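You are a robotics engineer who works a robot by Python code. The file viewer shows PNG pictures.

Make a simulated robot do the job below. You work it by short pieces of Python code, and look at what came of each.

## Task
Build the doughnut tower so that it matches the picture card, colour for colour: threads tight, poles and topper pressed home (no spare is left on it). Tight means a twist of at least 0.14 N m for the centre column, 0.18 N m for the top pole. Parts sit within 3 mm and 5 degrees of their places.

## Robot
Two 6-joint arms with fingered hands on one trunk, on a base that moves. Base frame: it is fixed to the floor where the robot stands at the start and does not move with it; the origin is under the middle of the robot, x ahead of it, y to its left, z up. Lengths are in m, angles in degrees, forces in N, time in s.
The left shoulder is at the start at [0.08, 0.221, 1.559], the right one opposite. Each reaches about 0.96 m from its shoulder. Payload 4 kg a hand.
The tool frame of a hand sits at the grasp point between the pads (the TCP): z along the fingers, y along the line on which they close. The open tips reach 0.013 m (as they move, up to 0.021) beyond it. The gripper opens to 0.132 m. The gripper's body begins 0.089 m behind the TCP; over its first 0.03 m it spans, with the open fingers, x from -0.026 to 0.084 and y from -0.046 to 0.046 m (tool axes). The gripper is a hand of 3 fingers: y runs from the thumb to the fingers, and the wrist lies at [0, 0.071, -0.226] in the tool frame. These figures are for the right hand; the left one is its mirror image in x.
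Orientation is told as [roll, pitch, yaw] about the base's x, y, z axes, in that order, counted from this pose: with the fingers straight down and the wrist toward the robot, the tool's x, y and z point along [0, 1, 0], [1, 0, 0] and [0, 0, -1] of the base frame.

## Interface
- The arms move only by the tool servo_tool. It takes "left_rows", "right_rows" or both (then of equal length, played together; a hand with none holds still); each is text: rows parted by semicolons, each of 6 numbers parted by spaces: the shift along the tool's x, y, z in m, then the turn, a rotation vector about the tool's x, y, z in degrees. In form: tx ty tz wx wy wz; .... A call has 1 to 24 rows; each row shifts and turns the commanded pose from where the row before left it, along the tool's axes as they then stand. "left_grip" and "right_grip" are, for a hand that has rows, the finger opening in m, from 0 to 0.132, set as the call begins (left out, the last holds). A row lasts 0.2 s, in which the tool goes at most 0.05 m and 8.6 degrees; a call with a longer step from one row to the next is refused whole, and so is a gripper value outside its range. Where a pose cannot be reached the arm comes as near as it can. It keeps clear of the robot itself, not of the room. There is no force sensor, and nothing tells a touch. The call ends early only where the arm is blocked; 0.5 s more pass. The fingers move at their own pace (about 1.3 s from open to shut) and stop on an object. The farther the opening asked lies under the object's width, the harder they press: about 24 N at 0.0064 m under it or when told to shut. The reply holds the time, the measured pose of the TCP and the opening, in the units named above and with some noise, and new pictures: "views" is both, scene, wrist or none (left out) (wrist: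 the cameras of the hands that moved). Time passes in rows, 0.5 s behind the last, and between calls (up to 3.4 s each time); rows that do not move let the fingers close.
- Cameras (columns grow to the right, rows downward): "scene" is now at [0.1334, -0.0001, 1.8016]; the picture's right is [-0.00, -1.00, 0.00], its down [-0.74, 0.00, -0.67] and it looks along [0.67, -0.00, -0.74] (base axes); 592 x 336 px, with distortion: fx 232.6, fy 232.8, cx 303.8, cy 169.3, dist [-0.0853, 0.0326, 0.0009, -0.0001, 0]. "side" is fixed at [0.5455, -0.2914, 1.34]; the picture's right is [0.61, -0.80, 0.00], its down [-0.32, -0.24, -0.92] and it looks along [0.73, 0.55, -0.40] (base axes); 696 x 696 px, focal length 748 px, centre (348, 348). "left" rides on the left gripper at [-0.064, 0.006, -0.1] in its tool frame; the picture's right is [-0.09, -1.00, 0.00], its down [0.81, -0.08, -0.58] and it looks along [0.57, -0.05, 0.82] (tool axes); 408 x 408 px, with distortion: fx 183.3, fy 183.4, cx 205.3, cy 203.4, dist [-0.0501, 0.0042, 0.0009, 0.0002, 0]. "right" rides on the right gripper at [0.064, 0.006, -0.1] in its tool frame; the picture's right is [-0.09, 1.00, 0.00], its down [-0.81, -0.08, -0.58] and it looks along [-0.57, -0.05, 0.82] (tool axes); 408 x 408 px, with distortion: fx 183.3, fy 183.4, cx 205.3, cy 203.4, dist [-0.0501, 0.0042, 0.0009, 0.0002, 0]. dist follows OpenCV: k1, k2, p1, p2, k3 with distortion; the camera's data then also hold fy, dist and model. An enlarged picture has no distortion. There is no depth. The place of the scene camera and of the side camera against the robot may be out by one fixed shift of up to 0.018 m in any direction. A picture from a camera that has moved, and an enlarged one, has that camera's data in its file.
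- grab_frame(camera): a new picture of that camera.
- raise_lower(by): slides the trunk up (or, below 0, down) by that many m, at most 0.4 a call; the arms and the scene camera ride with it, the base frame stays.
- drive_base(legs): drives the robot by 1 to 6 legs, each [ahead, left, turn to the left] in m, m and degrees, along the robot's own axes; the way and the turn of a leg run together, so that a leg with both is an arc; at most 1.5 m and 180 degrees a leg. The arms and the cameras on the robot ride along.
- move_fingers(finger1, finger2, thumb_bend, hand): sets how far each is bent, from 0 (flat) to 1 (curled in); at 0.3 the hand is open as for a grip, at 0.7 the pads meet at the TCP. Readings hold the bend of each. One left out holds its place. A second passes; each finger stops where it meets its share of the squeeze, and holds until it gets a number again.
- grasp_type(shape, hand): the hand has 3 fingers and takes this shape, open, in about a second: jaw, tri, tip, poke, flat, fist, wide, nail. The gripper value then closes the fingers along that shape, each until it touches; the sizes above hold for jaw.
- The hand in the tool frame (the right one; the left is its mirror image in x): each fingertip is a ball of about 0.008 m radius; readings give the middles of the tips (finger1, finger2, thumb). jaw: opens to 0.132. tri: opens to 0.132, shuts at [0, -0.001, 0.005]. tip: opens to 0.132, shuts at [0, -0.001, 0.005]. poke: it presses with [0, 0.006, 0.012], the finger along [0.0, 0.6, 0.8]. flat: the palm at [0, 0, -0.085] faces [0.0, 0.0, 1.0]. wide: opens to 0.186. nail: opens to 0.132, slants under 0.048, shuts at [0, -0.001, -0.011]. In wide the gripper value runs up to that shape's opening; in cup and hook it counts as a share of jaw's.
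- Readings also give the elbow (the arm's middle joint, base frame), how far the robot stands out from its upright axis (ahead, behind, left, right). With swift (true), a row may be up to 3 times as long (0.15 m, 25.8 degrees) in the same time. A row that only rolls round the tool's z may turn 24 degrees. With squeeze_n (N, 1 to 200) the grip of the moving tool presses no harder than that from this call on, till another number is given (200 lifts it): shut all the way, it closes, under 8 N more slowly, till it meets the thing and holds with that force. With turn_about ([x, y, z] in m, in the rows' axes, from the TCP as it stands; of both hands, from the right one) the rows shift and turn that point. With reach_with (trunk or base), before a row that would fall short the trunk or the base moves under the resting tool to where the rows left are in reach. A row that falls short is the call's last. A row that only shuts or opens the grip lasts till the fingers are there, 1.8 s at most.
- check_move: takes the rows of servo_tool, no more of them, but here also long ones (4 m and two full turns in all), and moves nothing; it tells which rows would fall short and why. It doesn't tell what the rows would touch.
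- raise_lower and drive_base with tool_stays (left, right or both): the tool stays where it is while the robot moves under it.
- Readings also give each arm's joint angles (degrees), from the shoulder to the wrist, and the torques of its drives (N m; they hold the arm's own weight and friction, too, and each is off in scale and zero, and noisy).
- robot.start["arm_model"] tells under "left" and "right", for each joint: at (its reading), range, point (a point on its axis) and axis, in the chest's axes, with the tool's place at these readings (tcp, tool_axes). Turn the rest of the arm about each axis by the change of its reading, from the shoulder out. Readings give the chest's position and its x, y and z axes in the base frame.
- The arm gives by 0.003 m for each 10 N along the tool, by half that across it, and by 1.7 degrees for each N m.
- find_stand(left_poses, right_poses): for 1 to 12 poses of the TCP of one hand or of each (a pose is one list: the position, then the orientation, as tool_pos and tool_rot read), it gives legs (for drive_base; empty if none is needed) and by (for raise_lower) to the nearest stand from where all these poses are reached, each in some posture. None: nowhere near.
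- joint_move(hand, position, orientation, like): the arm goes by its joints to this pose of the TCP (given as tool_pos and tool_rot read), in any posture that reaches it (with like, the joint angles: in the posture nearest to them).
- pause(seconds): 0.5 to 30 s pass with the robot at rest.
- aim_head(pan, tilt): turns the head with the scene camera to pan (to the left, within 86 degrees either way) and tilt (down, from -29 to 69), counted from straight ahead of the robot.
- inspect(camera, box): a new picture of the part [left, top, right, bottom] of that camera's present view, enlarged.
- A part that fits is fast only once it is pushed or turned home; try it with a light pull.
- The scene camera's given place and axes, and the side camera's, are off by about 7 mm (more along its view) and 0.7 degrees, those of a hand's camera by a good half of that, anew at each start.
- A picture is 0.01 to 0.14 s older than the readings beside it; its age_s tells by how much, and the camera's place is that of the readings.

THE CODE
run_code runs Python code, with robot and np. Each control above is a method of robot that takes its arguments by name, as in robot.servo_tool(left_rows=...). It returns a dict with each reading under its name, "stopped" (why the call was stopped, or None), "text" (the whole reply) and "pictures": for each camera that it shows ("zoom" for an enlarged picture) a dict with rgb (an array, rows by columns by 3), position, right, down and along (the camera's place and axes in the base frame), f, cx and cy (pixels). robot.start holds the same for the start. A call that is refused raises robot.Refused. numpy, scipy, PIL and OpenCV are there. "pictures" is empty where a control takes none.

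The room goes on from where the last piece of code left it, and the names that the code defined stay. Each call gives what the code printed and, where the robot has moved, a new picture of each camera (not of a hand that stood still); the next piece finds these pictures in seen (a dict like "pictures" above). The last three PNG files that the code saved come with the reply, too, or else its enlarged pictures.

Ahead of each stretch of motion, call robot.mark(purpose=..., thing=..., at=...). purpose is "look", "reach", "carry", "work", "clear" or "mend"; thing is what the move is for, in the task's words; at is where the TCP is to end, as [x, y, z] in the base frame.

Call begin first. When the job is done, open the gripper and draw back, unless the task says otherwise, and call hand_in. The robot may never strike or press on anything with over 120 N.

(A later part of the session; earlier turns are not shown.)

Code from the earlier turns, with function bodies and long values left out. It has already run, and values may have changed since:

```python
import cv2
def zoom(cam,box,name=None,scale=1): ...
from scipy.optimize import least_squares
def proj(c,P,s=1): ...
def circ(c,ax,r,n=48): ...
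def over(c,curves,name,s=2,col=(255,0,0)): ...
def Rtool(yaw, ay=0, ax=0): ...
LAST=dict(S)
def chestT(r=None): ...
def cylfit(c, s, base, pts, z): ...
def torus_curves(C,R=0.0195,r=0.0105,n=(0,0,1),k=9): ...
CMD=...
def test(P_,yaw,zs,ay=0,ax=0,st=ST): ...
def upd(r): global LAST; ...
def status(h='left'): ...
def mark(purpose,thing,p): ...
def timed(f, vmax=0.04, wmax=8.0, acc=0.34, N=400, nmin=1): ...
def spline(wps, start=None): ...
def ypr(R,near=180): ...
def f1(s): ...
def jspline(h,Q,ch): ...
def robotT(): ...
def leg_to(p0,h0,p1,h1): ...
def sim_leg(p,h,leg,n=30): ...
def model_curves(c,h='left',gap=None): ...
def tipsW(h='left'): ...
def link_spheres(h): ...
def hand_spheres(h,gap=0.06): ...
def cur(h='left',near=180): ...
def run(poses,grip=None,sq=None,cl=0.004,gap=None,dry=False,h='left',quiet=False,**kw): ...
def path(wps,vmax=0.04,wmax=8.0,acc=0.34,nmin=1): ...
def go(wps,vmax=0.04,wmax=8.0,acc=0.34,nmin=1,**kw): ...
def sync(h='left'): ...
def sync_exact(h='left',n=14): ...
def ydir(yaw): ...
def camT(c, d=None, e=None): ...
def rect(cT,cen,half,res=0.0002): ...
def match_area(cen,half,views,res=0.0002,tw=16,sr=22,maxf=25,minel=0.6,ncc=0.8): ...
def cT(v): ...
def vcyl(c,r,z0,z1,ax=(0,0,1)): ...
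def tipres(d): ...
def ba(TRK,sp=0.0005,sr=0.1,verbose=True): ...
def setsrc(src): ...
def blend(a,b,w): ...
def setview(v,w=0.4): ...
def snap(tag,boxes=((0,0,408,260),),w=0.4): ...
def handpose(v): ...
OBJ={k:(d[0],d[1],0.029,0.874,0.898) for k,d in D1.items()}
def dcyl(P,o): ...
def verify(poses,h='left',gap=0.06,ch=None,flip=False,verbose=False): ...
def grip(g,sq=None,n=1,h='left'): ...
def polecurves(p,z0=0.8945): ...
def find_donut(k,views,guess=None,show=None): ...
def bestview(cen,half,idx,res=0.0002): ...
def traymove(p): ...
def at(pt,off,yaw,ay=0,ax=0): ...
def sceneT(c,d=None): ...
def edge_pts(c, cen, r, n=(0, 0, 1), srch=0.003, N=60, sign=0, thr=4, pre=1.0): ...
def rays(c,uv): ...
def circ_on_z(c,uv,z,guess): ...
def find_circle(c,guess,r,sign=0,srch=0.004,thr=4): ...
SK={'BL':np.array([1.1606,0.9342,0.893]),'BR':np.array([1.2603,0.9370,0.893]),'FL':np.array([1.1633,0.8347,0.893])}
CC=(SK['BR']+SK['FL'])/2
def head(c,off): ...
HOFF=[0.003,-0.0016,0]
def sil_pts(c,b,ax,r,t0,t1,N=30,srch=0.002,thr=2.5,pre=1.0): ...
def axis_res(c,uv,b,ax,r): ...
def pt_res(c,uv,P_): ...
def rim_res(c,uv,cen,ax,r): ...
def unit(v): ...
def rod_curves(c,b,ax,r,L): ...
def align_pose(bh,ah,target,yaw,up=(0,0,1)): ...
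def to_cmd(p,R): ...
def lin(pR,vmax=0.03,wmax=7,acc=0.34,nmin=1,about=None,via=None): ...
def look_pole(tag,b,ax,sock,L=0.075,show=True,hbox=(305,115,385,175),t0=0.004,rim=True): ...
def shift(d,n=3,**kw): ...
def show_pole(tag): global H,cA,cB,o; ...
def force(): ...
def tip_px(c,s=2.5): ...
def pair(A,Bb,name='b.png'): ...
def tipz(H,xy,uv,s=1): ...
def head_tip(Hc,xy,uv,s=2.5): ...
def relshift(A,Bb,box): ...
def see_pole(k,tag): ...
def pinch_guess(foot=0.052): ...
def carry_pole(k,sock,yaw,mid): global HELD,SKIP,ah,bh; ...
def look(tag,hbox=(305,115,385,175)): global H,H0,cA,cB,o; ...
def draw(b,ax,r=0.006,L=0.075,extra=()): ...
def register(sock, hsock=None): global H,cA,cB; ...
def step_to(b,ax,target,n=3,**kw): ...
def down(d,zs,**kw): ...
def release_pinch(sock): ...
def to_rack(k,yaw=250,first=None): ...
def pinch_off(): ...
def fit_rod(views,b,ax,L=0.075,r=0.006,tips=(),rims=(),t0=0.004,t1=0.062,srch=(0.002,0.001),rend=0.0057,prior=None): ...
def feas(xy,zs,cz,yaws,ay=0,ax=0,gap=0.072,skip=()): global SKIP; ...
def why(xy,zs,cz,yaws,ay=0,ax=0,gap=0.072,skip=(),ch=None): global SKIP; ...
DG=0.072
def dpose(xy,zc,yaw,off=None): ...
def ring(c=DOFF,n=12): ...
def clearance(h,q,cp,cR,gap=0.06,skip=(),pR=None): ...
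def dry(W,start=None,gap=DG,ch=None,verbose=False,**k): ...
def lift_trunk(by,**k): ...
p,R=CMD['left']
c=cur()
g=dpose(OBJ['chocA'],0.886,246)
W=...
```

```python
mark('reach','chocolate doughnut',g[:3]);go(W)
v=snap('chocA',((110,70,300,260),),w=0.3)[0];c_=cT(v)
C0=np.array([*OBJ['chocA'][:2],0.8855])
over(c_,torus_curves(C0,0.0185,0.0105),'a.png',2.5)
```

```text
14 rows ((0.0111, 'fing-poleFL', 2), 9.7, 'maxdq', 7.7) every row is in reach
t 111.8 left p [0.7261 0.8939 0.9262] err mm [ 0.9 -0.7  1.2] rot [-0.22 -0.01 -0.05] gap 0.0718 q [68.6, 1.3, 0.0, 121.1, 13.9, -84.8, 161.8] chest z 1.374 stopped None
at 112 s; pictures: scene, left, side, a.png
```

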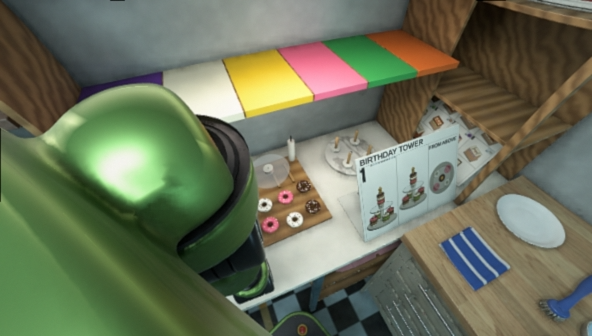

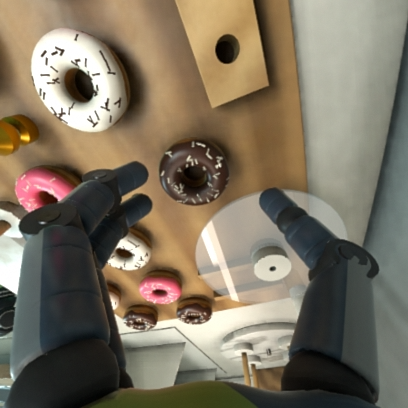

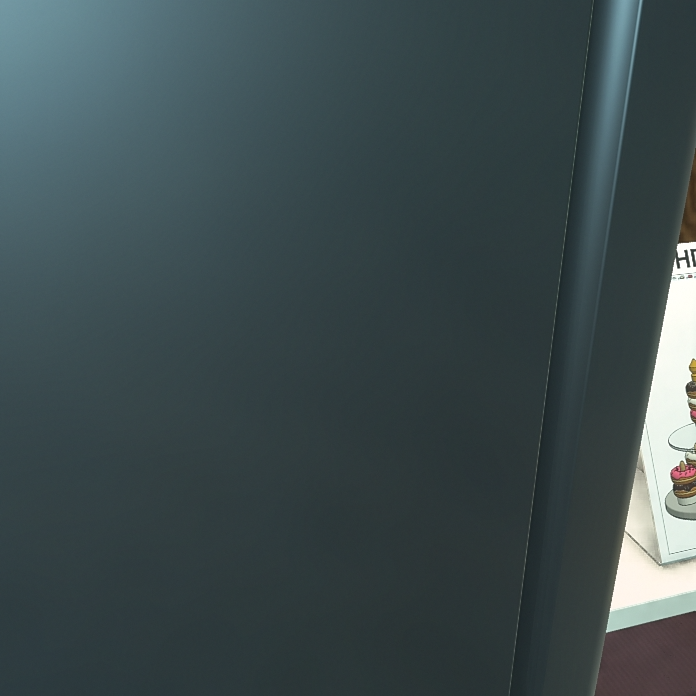

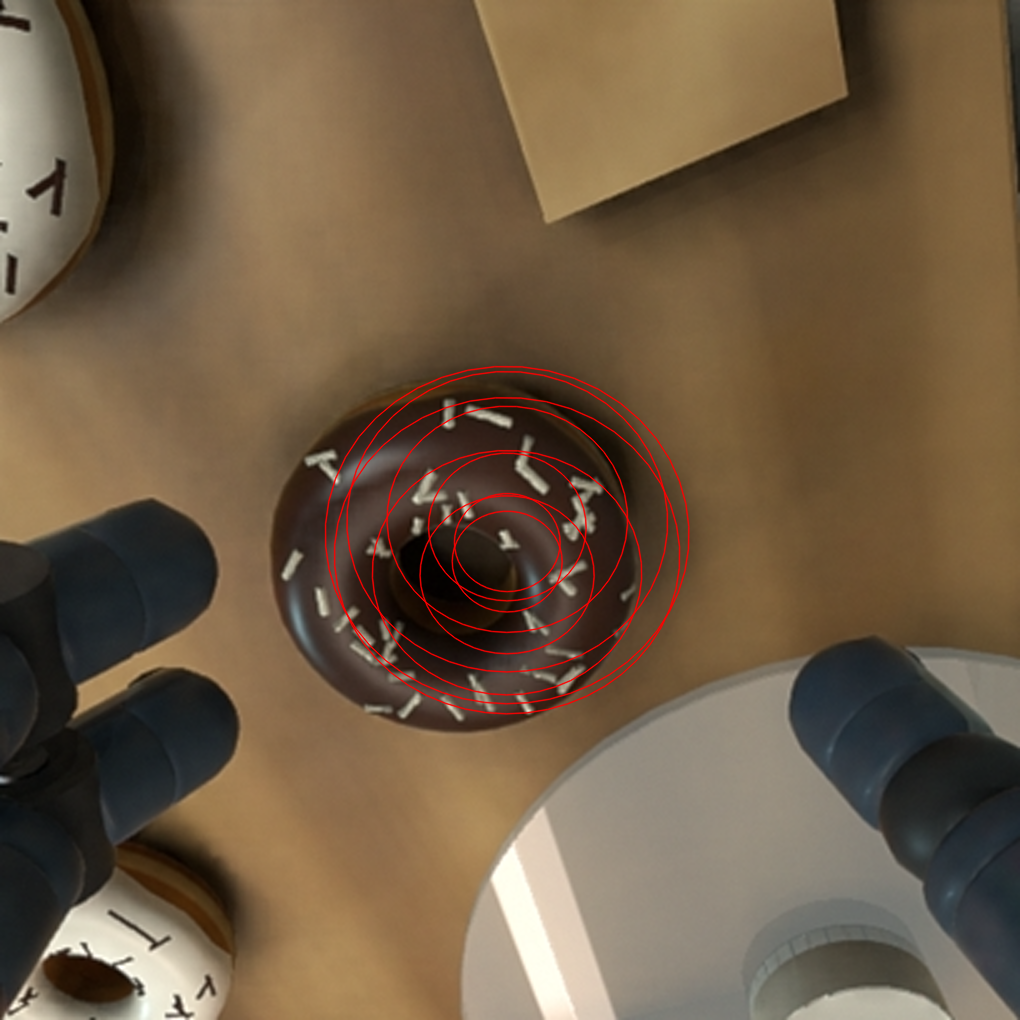

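```python
DR,Da,Db=0.0188,0.0098,0.0112
_t=np.linspace(0,2*np.pi,72,endpoint=False);_s=np.linspace(-np.pi/2,np.pi/2,25)
def dn_surf(C,n=(0,0,1),k=1.0):
    n=unit(np.array(n,float));e1=unit(np.cross(n,[0.3,1,0.1]));e2=np.cross(n,e1)
    r=(DR+Da*np.cos(_s))[:,None]*k;return (C+r[...,None]*(np.cos(_t)[None,:,None]*e1+np.sin(_t)[None,:,None]*e2)+(Db*np.sin(_s))[:,None,None]*n).reshape(-1,3)
_d=np.stack([np.cos(_t),np.sin(_t)],1)
def dn_sil(c,C,n=(0,0,1),k=1.0):
    P_=dn_surf(C,n,k);uv=proj(c,P_);i=(uv@_d.T).argmax(0);return uv[i],P_[i]
def fit_dn(cs,C,n=(0,0,1),free='xy',srch=(0.008,0.004,0.002,0.0012),mask=None,thr=3,quiet=False):
    cs=cs if isinstance(cs,list) else [cs];C=np.array(C,float);n=np.array(n,float);n=n/n[2];k=1.0
    G=[cv2.GaussianBlur(np.asarray(c['rgb']).astype(np.float32),(0,0),1.0) for c in cs]
    for sr_ in srch:
        E=[]
        for c,g_ in zip(cs,G):
            uv,_=dn_sil(c,C,n,k);sc=c['f']/np.linalg.norm(C-c['position']);ts=np.linspace(-sr_*sc,sr_*sc,41);e=[]
            for j in range(72):
                pts=uv[j]+np.outer(ts,_d[j])-0.5
                if pts.min()<2 or pts[:,0].max()>g_.shape[1]-3 or pts[:,1].max()>g_.shape[0]-3: continue
                pr=cv2.remap(g_,pts[None,:,0].astype(np.float32),pts[None,:,1].astype(np.float32),cv2.INTER_CUBIC)[0]
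                if mask is not None and mask(pr): continue
                a=np.linalg.norm(np.gradient(pr,axis=0),axis=1)/(ts[1]-ts[0]);i=a.argmax()
                if a[i]<thr or i in(0,40): continue
                e.append((j,(pts[i]+0.5)@_d[j]))
            E.append((c,np.array(e),sc))
        def un(x):
            C_=C.copy();n_=n.copy();k_=k;C_[:2]+=x[:2];i=2
            if 'z' in free: C_[2]+=x[i];i+=1
            if 'n' in free: n_[:2]+=x[i:i+2]*30;i+=2
            if 'k' in free: k_+=x[i]*30
            return C_,n_,k_
        def f(x):
            C_,n_,k_=un(x);r=[]
            for c,e,sc in E:
                if len(e)==0: continue
                j=e[:,0].astype(int);uv=proj(c,dn_surf(C_,n_,k_));r.append(((uv@_d[j].T).max(0)-e[:,1])/sc)
            return np.concatenate(r)
        N=2+('z' in free)+2*('n' in free)+('k' in free)
        s=least_squares(f,np.zeros(N),loss='cauchy',f_scale=max(0.0003,sr_/6),x_scale=1e-3,diff_step=None);C,n,k=un(s.x)
    if not quiet: print('dn',C.round(4),'tilt',np.degrees(n[:2]).round(1),'k',round(k,3),'inl',(np.abs(s.fun)<0.0005).sum(),'/',len(s.fun))
    return C,unit(n)
def dn_curve(c,C,n=(0,0,1)):
    P_=dn_sil(c,C,n)[1];return np.vstack([P_,P_[:1]])
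C1,_=fit_dn(c_,C0+[-0.003,-0.008,0],free='xyk');C1,_=fit_dn(c_,C1,srch=(0.002,0.0012))
over(c_,[dn_curve(c_,C1)],'a.png',2.5)
v2=snap('chocAw',((0,0,260,340),),w=0.3)[0];c2=cT(v2)
Hc=sceneT(zoom('scene',(250,130,380,250)));Hh=dict(Hc);Hh['position']=Hh['position']-np.array(HOFF)
s2=find_circle(Hh,SK['FL'],0.0217);print(s2);Hh['position']=Hh['position']+np.r_[(SK['FL']-s2[:3])[:2],0]
DN={k:np.array([*OBJ[k][:2],0.8855]) for k in OBJ if k[:4] in('pink','whit','choc','gree')};DN['chocA']=C1
for k in('whiteA','pinkB','pinkC','chocB','chocC'): print(k,DN[k].round(4),end=' ');DN[k]=fit_dn(c2,DN[k])[0]
over(c2,[dn_curve(c2,DN[k]) for k in DN if k not in('pinkA','greenB','greenC','greenD')],'b.png',2.5)
DH={}
for k in('whiteB','pinkC','chocB','pinkD','whiteC','chocC'): print(k,DN[k].round(4),end=' ');DH[k]=fit_dn(Hh,DN[k])[0]
over(Hh,[dn_curve(Hh,DH[k]) for k in DH],'c.png',2.5)
```

```text
dn [0.7252 0.8841 0.8855] tilt [0. 0.] k 1.012 inl 46 / 66
dn [0.7255 0.8841 0.8855] tilt [0. 0.] k 1.0 inl 40 / 69
[ 1.1629  0.834   0.893   0.0218 21.    ]
whiteA [0.6412 0.847  0.8855] dn [0.639  0.8374 0.8855] tilt [0. 0.] k 1.0 inl 32 / 64
pinkB [0.7026 0.7624 0.8855] dn [0.7023 0.7644 0.8855] tilt [0. 0.] k 1.0 inl 13 / 42
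pinkC [0.8696 0.7895 0.8855] dn [0.8628 0.7889 0.8855] tilt [0. 0.] k 1.0 inl 28 / 60
chocB [0.9502 0.8068 0.8855] dn [0.9528 0.7971 0.8855] tilt [0. 0.] k 1.0 inl 34 / 61
chocC [0.9453 0.7114 0.8855] dn [0.9392 0.7083 0.8855] tilt [0. 0.] k 1.0 inl 26 / 53
whiteB [0.7863 0.7872 0.8855] dn [0.787  0.7843 0.8855] tilt [0. 0.] k 1.0 inl 28 / 54
pinkC [0.8628 0.7889 0.8855] dn [0.871  0.7879 0.8855] tilt [0. 0.] k 1.0 inl 26 / 53
chocB [0.9528 0.7971 0.8855] dn [0.9596 0.7974 0.8855] tilt [0. 0.] k 1.0 inl 30 / 59
pinkD [0.7815 0.7036 0.8855] dn [0.7826 0.6994 0.8855] tilt [0. 0.] k 1.0 inl 28 / 52
whiteC [0.8666 0.6902 0.8855] dn [0.8674 0.6853 0.8855] tilt [0. 0.] k 1.0 inl 22 / 58
chocC [0.9392 0.7083 0.8855] dn [0.9409 0.7    0.8855] tilt [0. 0.] k 1.0 inl 23 / 58
at 112 s; pictures: a.png, b.png, c.png
```

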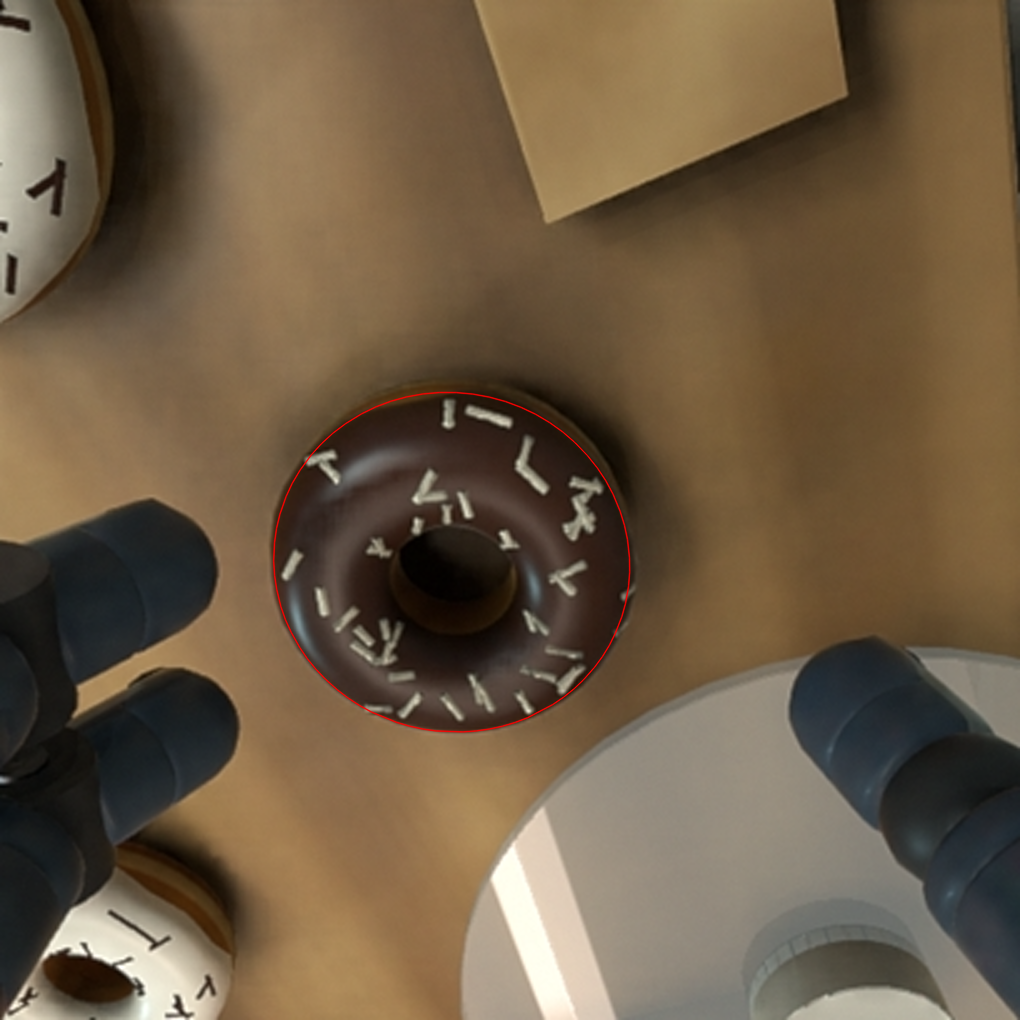

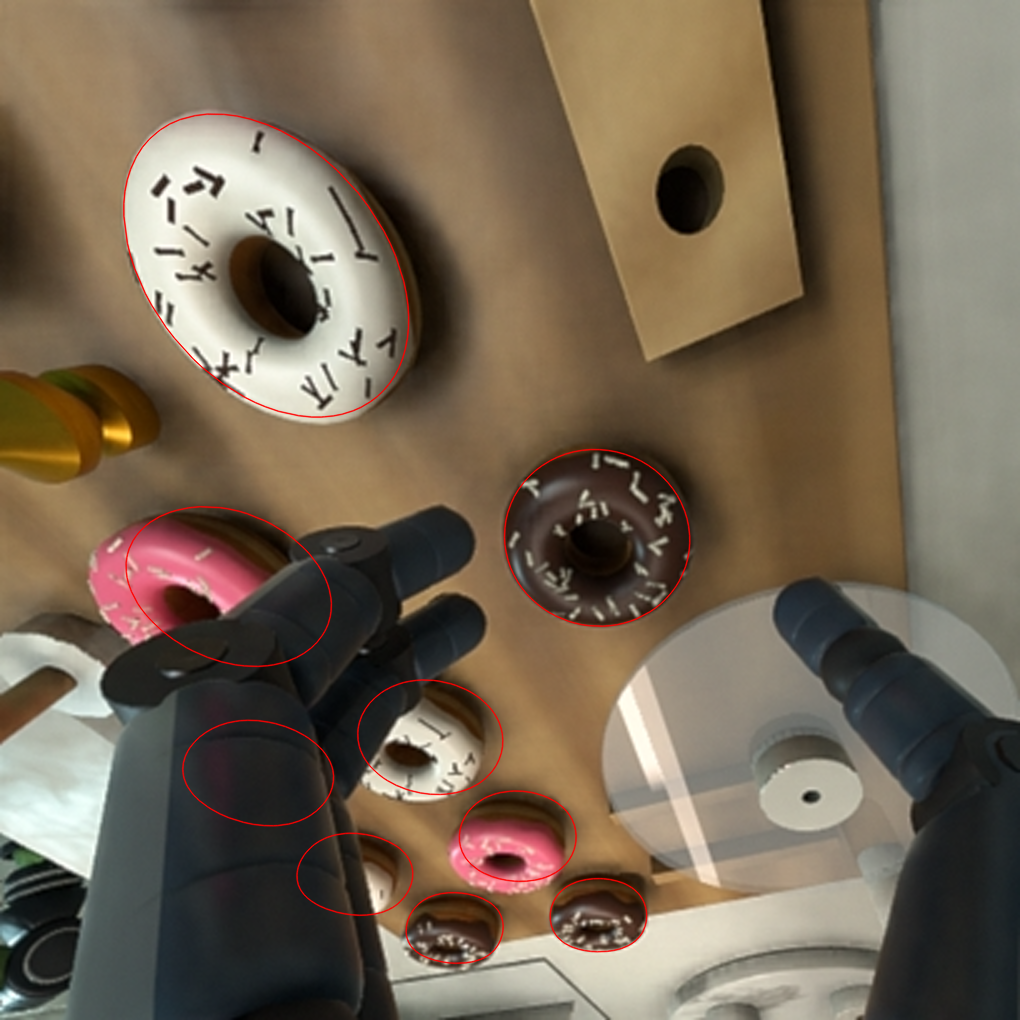

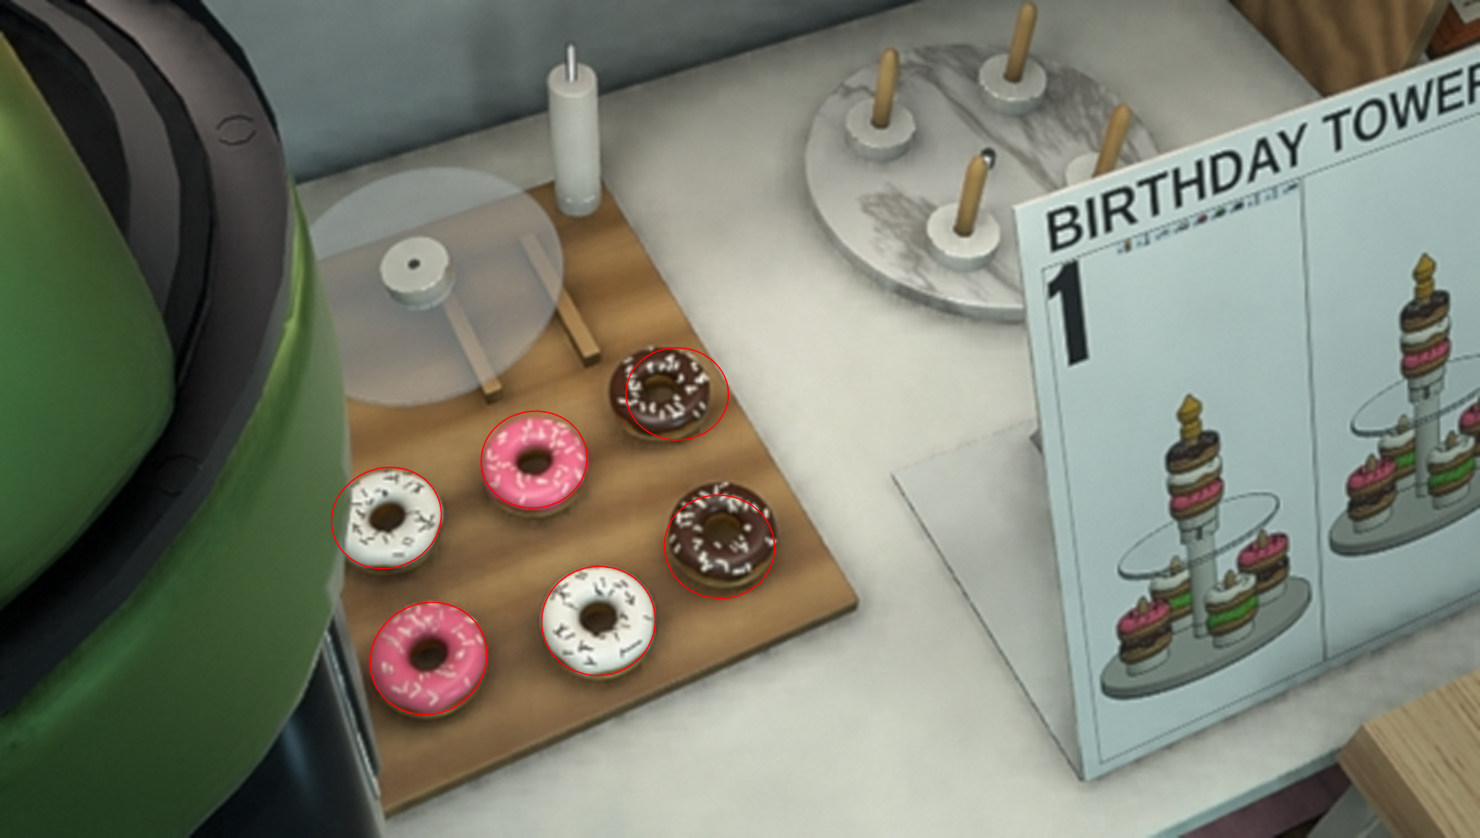

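```python
def fit_dn(cs,C,n=(0,0,1),free='xy',srch=(0.008,0.004,0.002,0.0012),thr=2.5,quiet=False,zmin=-0.0015,occ=None):
    cs=cs if isinstance(cs,list) else [cs];C=np.array(C,float);n=np.array(n,float);n=n/n[2];k=1.0
    G=[cv2.GaussianBlur(cv2.medianBlur(np.asarray(c['rgb']).astype(np.uint8),2*int(0.0011*c['f']/np.linalg.norm(C-c['position']))+3).astype(np.float32),(0,0),1.0) for c in cs]
    for sr_ in srch:
        E=[]
        for c,g_ in zip(cs,G):
            uv,P3=dn_sil(c,C,n,k);sc=c['f']/np.linalg.norm(C-c['position']);ts=np.linspace(-sr_*sc,sr_*sc,41);e=[]
            for j in range(72):
                if (P3[j]-C)@unit(n)<zmin: continue
                if occ is not None and occ(c,P3[j]): continue
                pts=uv[j]+np.outer(ts,_d[j])-0.5
                if pts.min()<2 or pts[:,0].max()>g_.shape[1]-3 or pts[:,1].max()>g_.shape[0]-3: continue
                pr=cv2.remap(g_,pts[None,:,0].astype(np.float32),pts[None,:,1].astype(np.float32),cv2.INTER_CUBIC)[0]
                a=np.linalg.norm(np.gradient(pr,axis=0),axis=1)/(ts[1]-ts[0]);i=a.argmax()
                if a[i]<thr or i in(0,40): continue
                e.append((j,(pts[i]+0.5)@_d[j]))
            E.append((c,np.array(e),sc))
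        def un(x):
            C_=C.copy();n_=n.copy();k_=k;C_[:2]+=x[:2];i=2
            if 'z' in free: C_[2]+=x[i];i+=1
            if 'n' in free: n_[:2]+=x[i:i+2]*30;i+=2
            if 'k' in free: k_+=x[i]*30
            return C_,n_,k_
        def f(x):
            C_,n_,k_=un(x);r=[]
            for c,e,sc in E:
                if len(e)==0: continue
                j=e[:,0].astype(int);uv=proj(c,dn_surf(C_,n_,k_));r.append(((uv@_d[j].T).max(0)-e[:,1])/sc)
            return np.concatenate(r)
        N=2+('z' in free)+2*('n' in free)+('k' in free)
        s=least_squares(f,np.zeros(N),loss='cauchy',f_scale=max(0.0003,sr_/6),x_scale=1e-3);C,n,k=un(s.x)
    if not quiet: print('dn',C.round(4),'tilt',np.degrees(n[:2]).round(1),'k',round(k,3),'inl',(np.abs(s.fun)<0.0005).sum(),'/',len(s.fun))
    return C,unit(n)
for z in(0.8855,0.887):
    fit_dn(c_,[*C1[:2],z],free='xyk',srch=(0.002,0.0012));fit_dn(c2,[*DN['whiteA'][:2],z],free='xyk',srch=(0.002,0.0012))
Hz=sceneT(zoom('scene',(255,172,330,238)));Hz=dict(Hz);Hz['position']=Hz['position']+(Hh['position']-Hc['position'])
G0={'whiteB':(0.787,0.783),'pinkC':(0.870,0.786),'chocB':(0.950,0.801),'pinkD':(0.782,0.699),'whiteC':(0.867,0.686),'chocC':(0.944,0.706)}
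for k in G0: print(k,end=' ');DH[k]=fit_dn(Hz,[*G0[k],0.8865],srch=(0.004,0.002,0.0012),free='xyk')[0]
over(Hz,[dn_curve(Hz,DH[k]) for k in DH],'c.png',2.5)
```

```text
dn [0.7251 0.8843 0.8855] tilt [0. 0.] k 1.018 inl 46 / 55
dn [0.6394 0.8377 0.8855] tilt [0. 0.] k 1.024 inl 27 / 52
dn [0.7244 0.8847 0.887 ] tilt [0. 0.] k 1.006 inl 49 / 55
dn [0.6396 0.8387 0.887 ] tilt [0. 0.] k 1.01 inl 30 / 53
whiteB dn [0.7896 0.7823 0.8865] tilt [0. 0.] k 0.901 inl 29 / 36
pinkC dn [0.8698 0.7836 0.8865] tilt [0. 0.] k 0.977 inl 32 / 41
chocB dn [0.9502 0.8015 0.8865] tilt [0. 0.] k 0.977 inl 35 / 42
pinkD dn [0.7824 0.6991 0.8865] tilt [0. 0.] k 0.988 inl 38 / 45
whiteC dn [0.8671 0.6849 0.8865] tilt [0. 0.] k 0.986 inl 39 / 46
chocC dn [0.9455 0.7067 0.8865] tilt [0. 0.] k 0.976 inl 35 / 43
at 112 s; pictures: c.png
```

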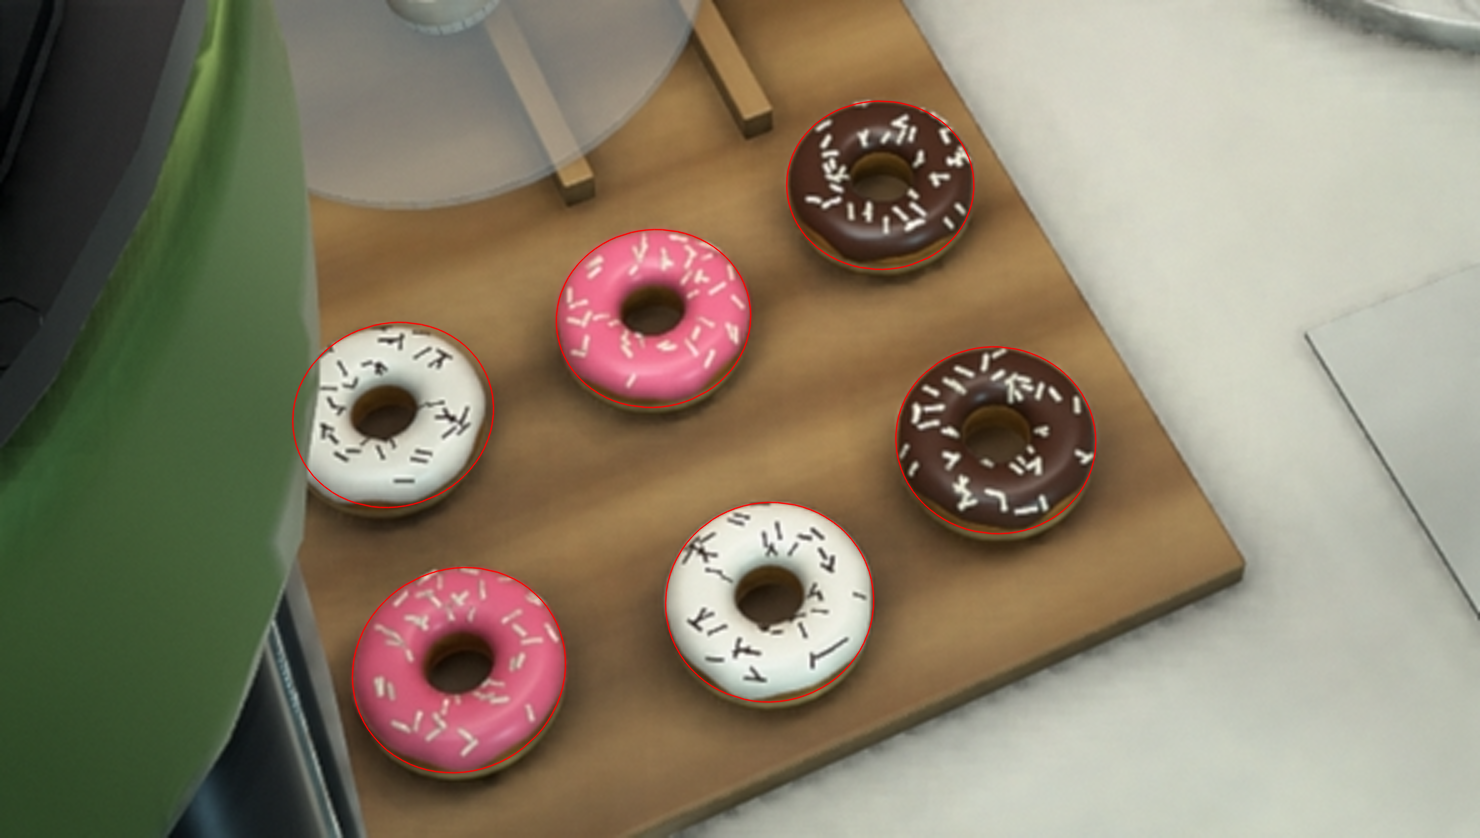

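```python
Db=0.012;ZD=0.8865
NEW={'chocA':(0.7246,0.8846),'whiteA':(0.6395,0.8383),'whiteB':(0.7865,0.7810),'pinkC':(0.8698,0.7830),'chocB':(0.9502,0.8010),'pinkD':(0.7824,0.6986),'whiteC':(0.8671,0.6845),'chocC':(0.9455,0.7062)}
for k in DN:
    xy=NEW.get(k,np.array(OBJ[k][:2])+[-0.001,-0.008]);DN[k]=np.array([*xy,ZD]);OBJ[k]=(*xy,0.029,0.874,0.899)
g=dpose(DN['chocA'],0.886,245);c=cur(near=245);SKIP=set()
mark('reach','chocolate doughnut',g[:3]);go([[g[0],g[1],0.912,245],g],vmax=0.02,cl=0.002)
grip(0,8)
v=snap('chocAg',((110,90,300,280),),w=0.3)[0];c_=cT(v);p,R=v['pose']
C1,n1=fit_dn(c_,DN['chocA'],srch=(0.003,0.002,0.0012));print('in hand',R.T@(C1-p))
over(c_,[dn_curve(c_,C1)]+[circ(q,q-c_['position'],0.008) for q in p+v['tips']@R.T],'a.png',2.5)
```

```text
4 rows ((0.0075, 'fing-chocA', 3), 10.2, 'maxdq', 2.1) every row is in reach
t 113.2 left p [0.725  0.8825 0.8921] err mm [-0.  -3.   1.1] rot [-0.31  0.04 -0.05] gap 0.0718 q [68.8, -2.2, 0.0, 119.0, 14.6, -79.6, 159.4] chest z 1.374 stopped None
t 114.8 left p [0.7251 0.8828 0.8922] err mm [ 0.1 -2.7  1.2] rot [-0.22 -0.01 -0.05] gap 0.0475 q [68.8, -2.2, 0.0, 119.0, 14.6, -79.6, 159.4] chest z 1.374 stopped None
tips [[-0.0116, 0.0319, 0.0055], [0.0121, 0.0324, 0.0054], [-0.0006, -0.0317, 0.0036]] [0.55, 0.55, 0.55]
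dn [0.7244 0.8834 0.8865] tilt [0. 0.] k 1.0 inl 21 / 38
in hand [-0.0005  0.0005  0.0053]
at 115 s; pictures: scene, left, side, a.png
```

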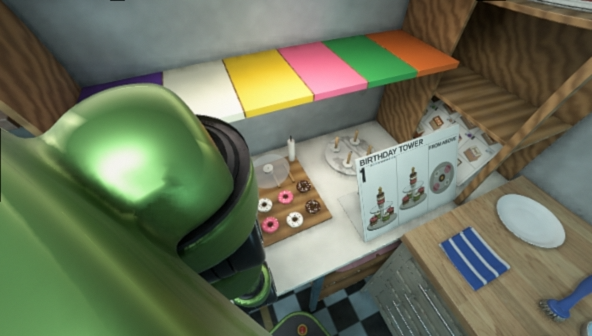

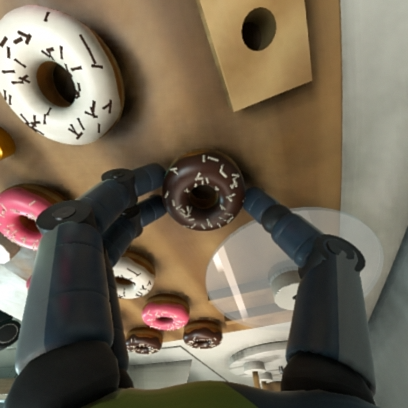

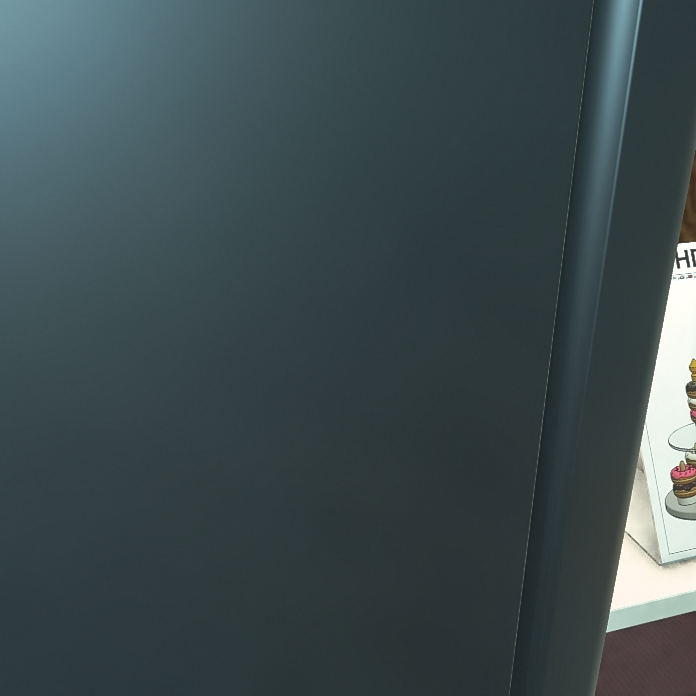

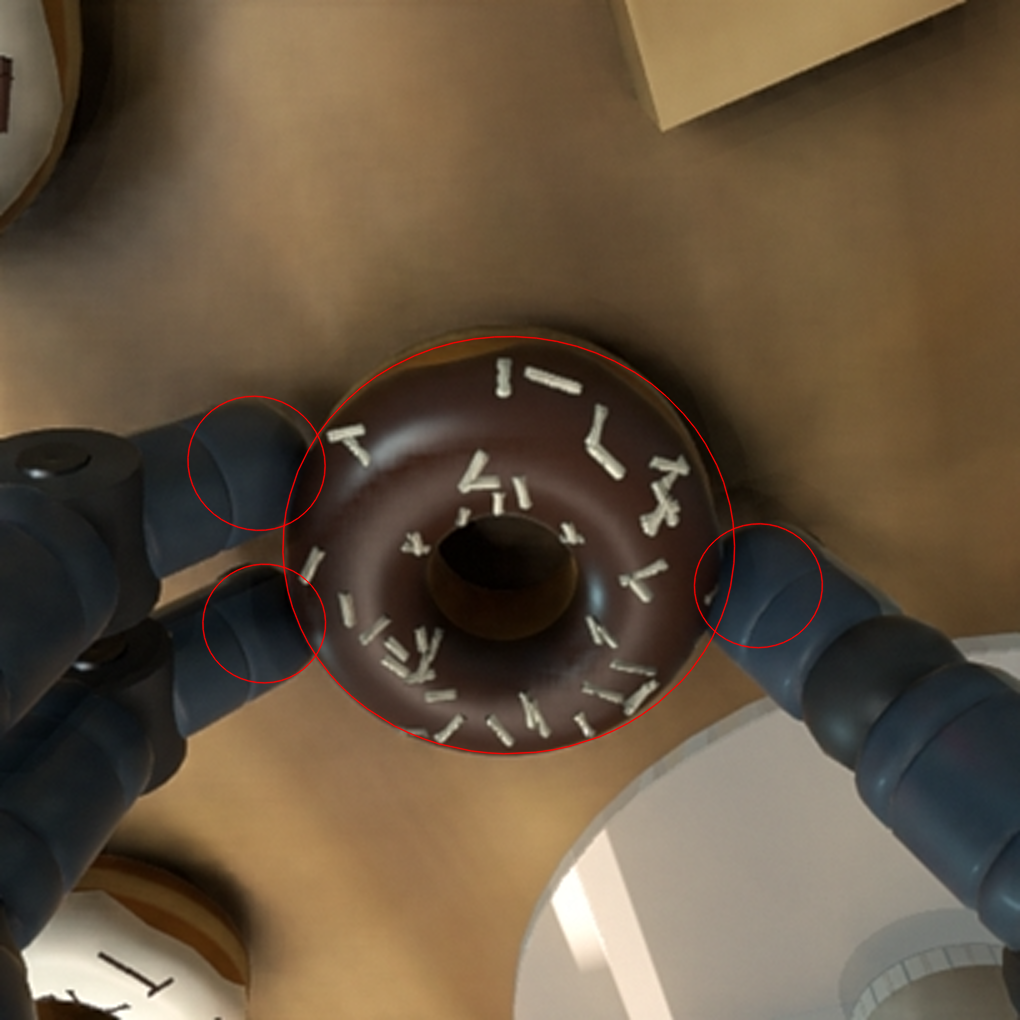

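```python
DOFF=np.array([0,0.0012,0.0055])
def carry_wps(sock,yaw,mid):
    c=cur(near=200);h=dpose(SK[sock],0.9555+0.0125+0.005,yaw)
    return [[c[0],c[1],0.915,c[3]]]+mid+[h]
HELD=ring(DOFF);OBJ.pop('chocA');SKIP=set()
W=carry_wps('BR',200,[[0.76,0.875,0.95,238],[0.95,0.86,0.98,210],[1.16,0.89,0.984,200],[1.245,0.93,0.983,200]])
print(dry(W,gap=0.048));go(W,gap=0.048,dry=True)
```

```text
(17, ((0.0094, 'held-poleBR', 17), 10.8, 'maxdq', 13.2))
17 rows ((0.0094, 'held-poleBR', 17), 10.8, 'maxdq', 13.2) every row is in reach
at 115 s; pictures: scene, side
```

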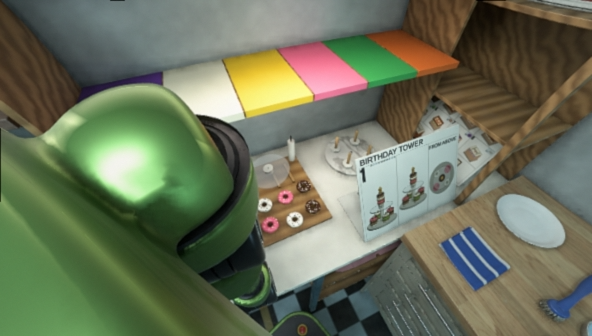

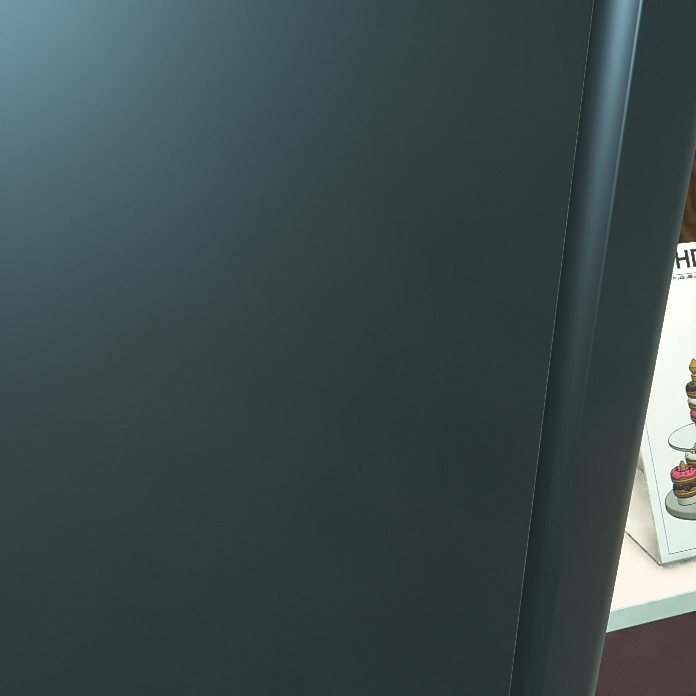

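```python
mark('carry','chocolate doughnut',dpose(SK['BR'],0.9055,200)[:3]);go(W,gap=0.048)
def over_pole(sock,tag,ref=None):
    global c_,v,p,R,Cd,nd
    v=snap(tag,((110,70,300,260),),w=0)[0];c_=cT(v);p,R=v['pose'];vw=snap(tag+'w',((0,0,408,300),),w=0)[0];cw=cT(vw)
    Cd,nd=fit_dn(c_,p+R@DOFF,-R[:,2],srch=(0.003,0.002,0.0012));print('in hand',(R.T@(Cd-p)).round(4),'gap',LAST['left_finger_gap'])
    for k in SK:
        s=find_circle(cw,SK[k],0.0217,srch=0.003)
        if s is not None: print(k,((SK[k]-s[:3])[:2]*1000).round(1),s[3].round(4),s[4])
    print('dn - pole',((Cd-SK[sock])*1000).round(1))
    over(c_,[dn_curve(c_,Cd,nd),circ(SK[sock],(0,0,1),0.0217)]+rod_curves(c_,SK[sock],np.array([0,0,1.]),0.006,0.0625),'a.png',2.5)
over_pole('BR','BR1')
zoom('scene',(315,105,385,175),'b.png',2.5)
```

```text
17 rows ((0.0094, 'held-poleBR', 17), 10.8, 'maxdq', 13.2) every row is in reach
t 118.8 left p [1.2605 0.9373 0.9787] err mm [-1.  -0.1  0.2] rot [-0.29  0.21  0.15] gap 0.0432 q [21.6, 54.9, 0.0, 44.2, 14.9, -61.8, 156.9] chest z 1.375 stopped None
dn [1.2565 0.9345 0.9732] tilt [0.2 0.3] k 1.0 inl 27 / 37
in hand [0.0012 0.0047 0.0055] gap 0.0432
BL [ 0.8 -0.9] 0.0214 27.0
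BR [-0.  1.] 0.0224 25.0
FL [-0.2  1. ] 0.0222 9.0
FR [-0.3  2.1] 0.022 12.0
dn - pole [-3.8 -2.5 80.2]
at 119 s; pictures: scene, left, side, a.png, b.png
```

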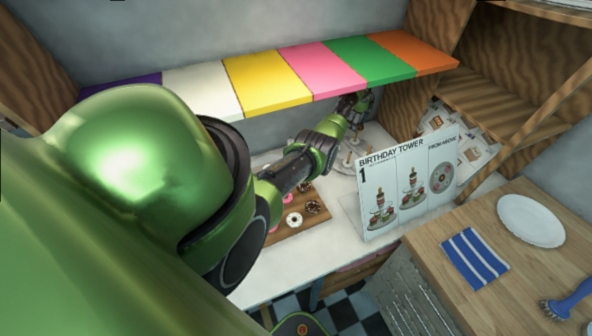

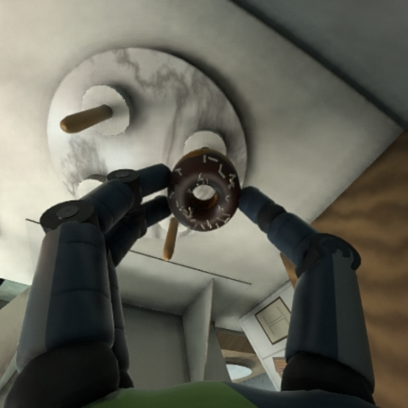

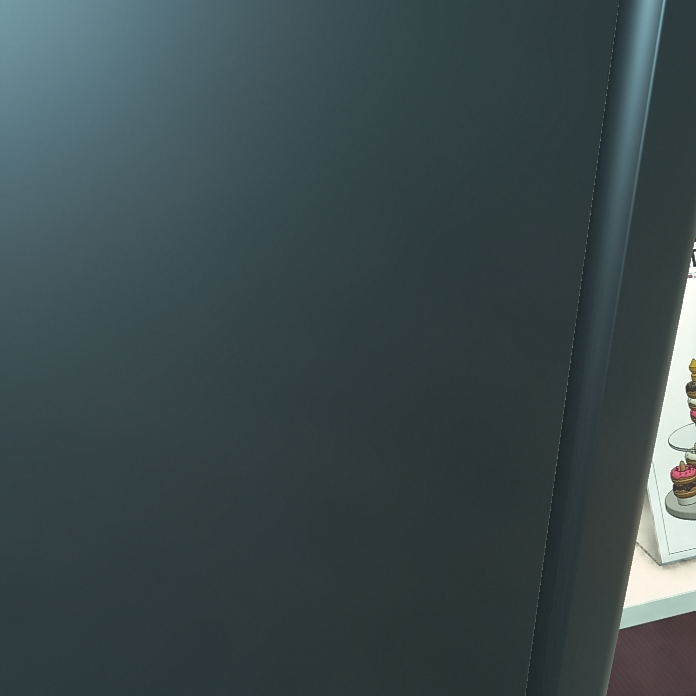

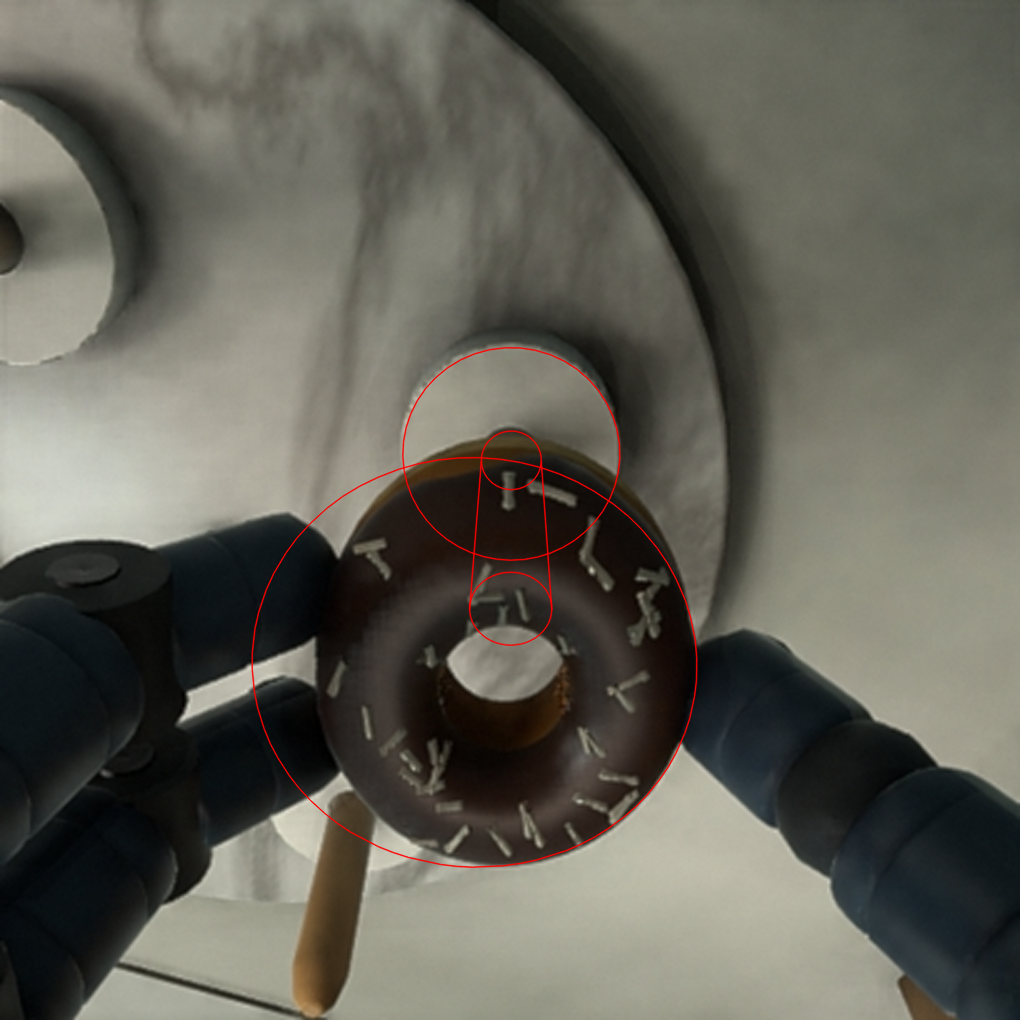

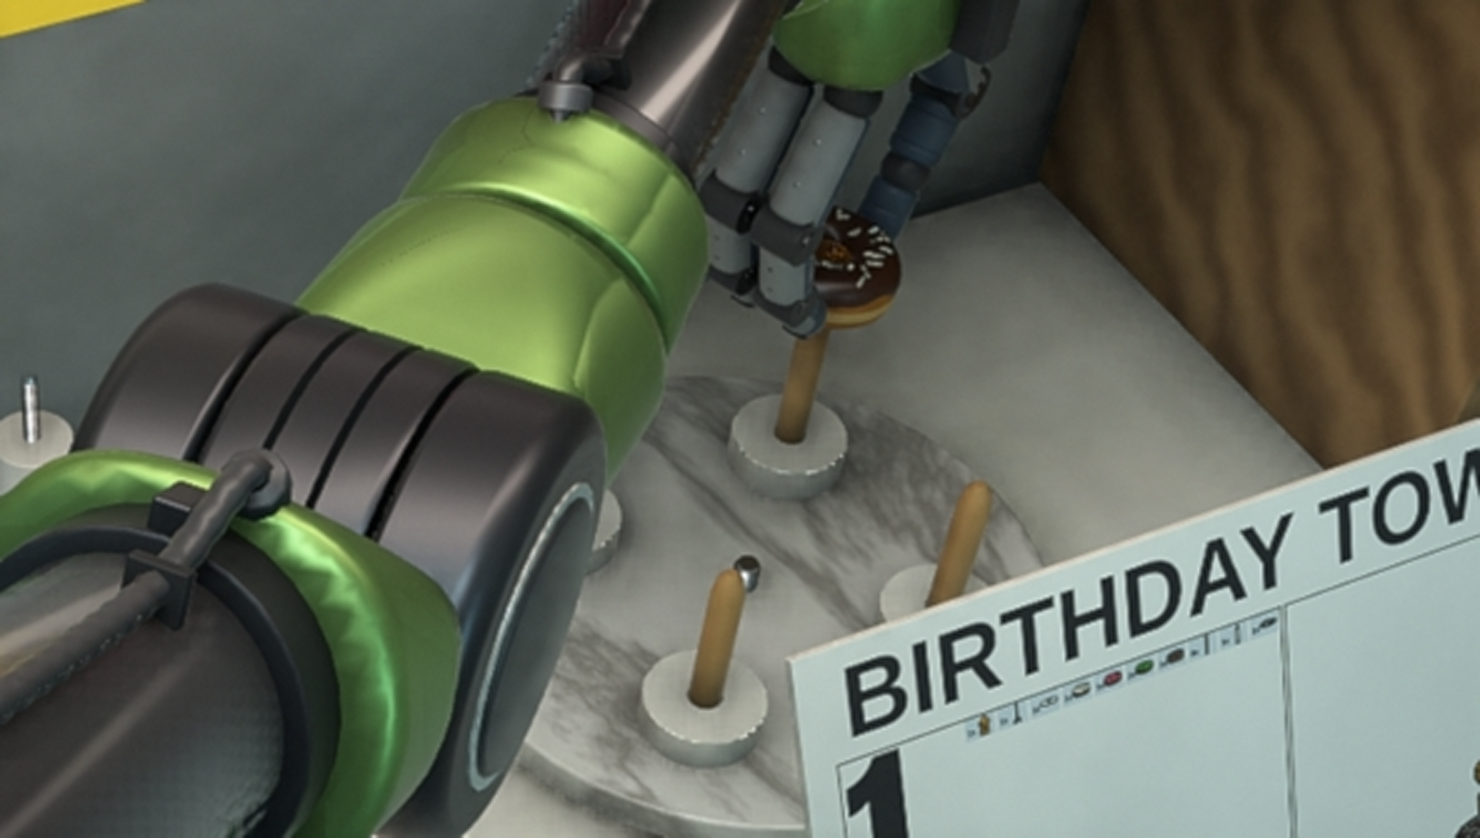

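```python
SKIP={'poleBR','sockBR','marble'};c=cur(near=200)
go([[c[0]+0.0008,c[1]-0.0006,0.968,200],[c[0]+0.0008,c[1]-0.0006,0.9115,200]],vmax=0.016,gap=0.05,sq=2.5,grip=0)
print(LAST['left_fingertips'],force())
over_pole('BR','BR1b')
zoom('scene',(325,115,385,165),'b.png',2.5)
```

```text
7 rows ((0.0215, 'elbow-shelf', 7), 8.2, 'maxdq', 4.1) every row is in reach
t 120.9 left p [1.2615 0.9377 0.911 ] err mm [-0.7  0.9 -0.5] rot [-0.16  0.15  0.15] gap 0.0427 q [21.5, 56.9, 0.0, 29.1, 17.4, -49.0, 152.6] chest z 1.375 stopped None
[[-0.012, 0.0296, 0.0046], [0.0117, 0.0291, 0.0048], [-0.0001, -0.0306, 0.0033]] [26.31  8.65]
dn [1.2616 0.9392 0.9055] tilt [0.2 0.2] k 1.0 inl 13 / 32
in hand [-0.0013 -0.0006  0.0055] gap 0.0427
BL [ 1.3 -0.7] 0.0217 35.0
BR [ 1.5 -0.6] 0.0218 17.0
FL [ 1.  -1.8] 0.0214 12.0
FR [ 1.6 -1.1] 0.0217 24.0
dn - pole [ 1.3  2.2 12.5]
at 121 s; pictures: scene, left, side, a.png, b.png
```

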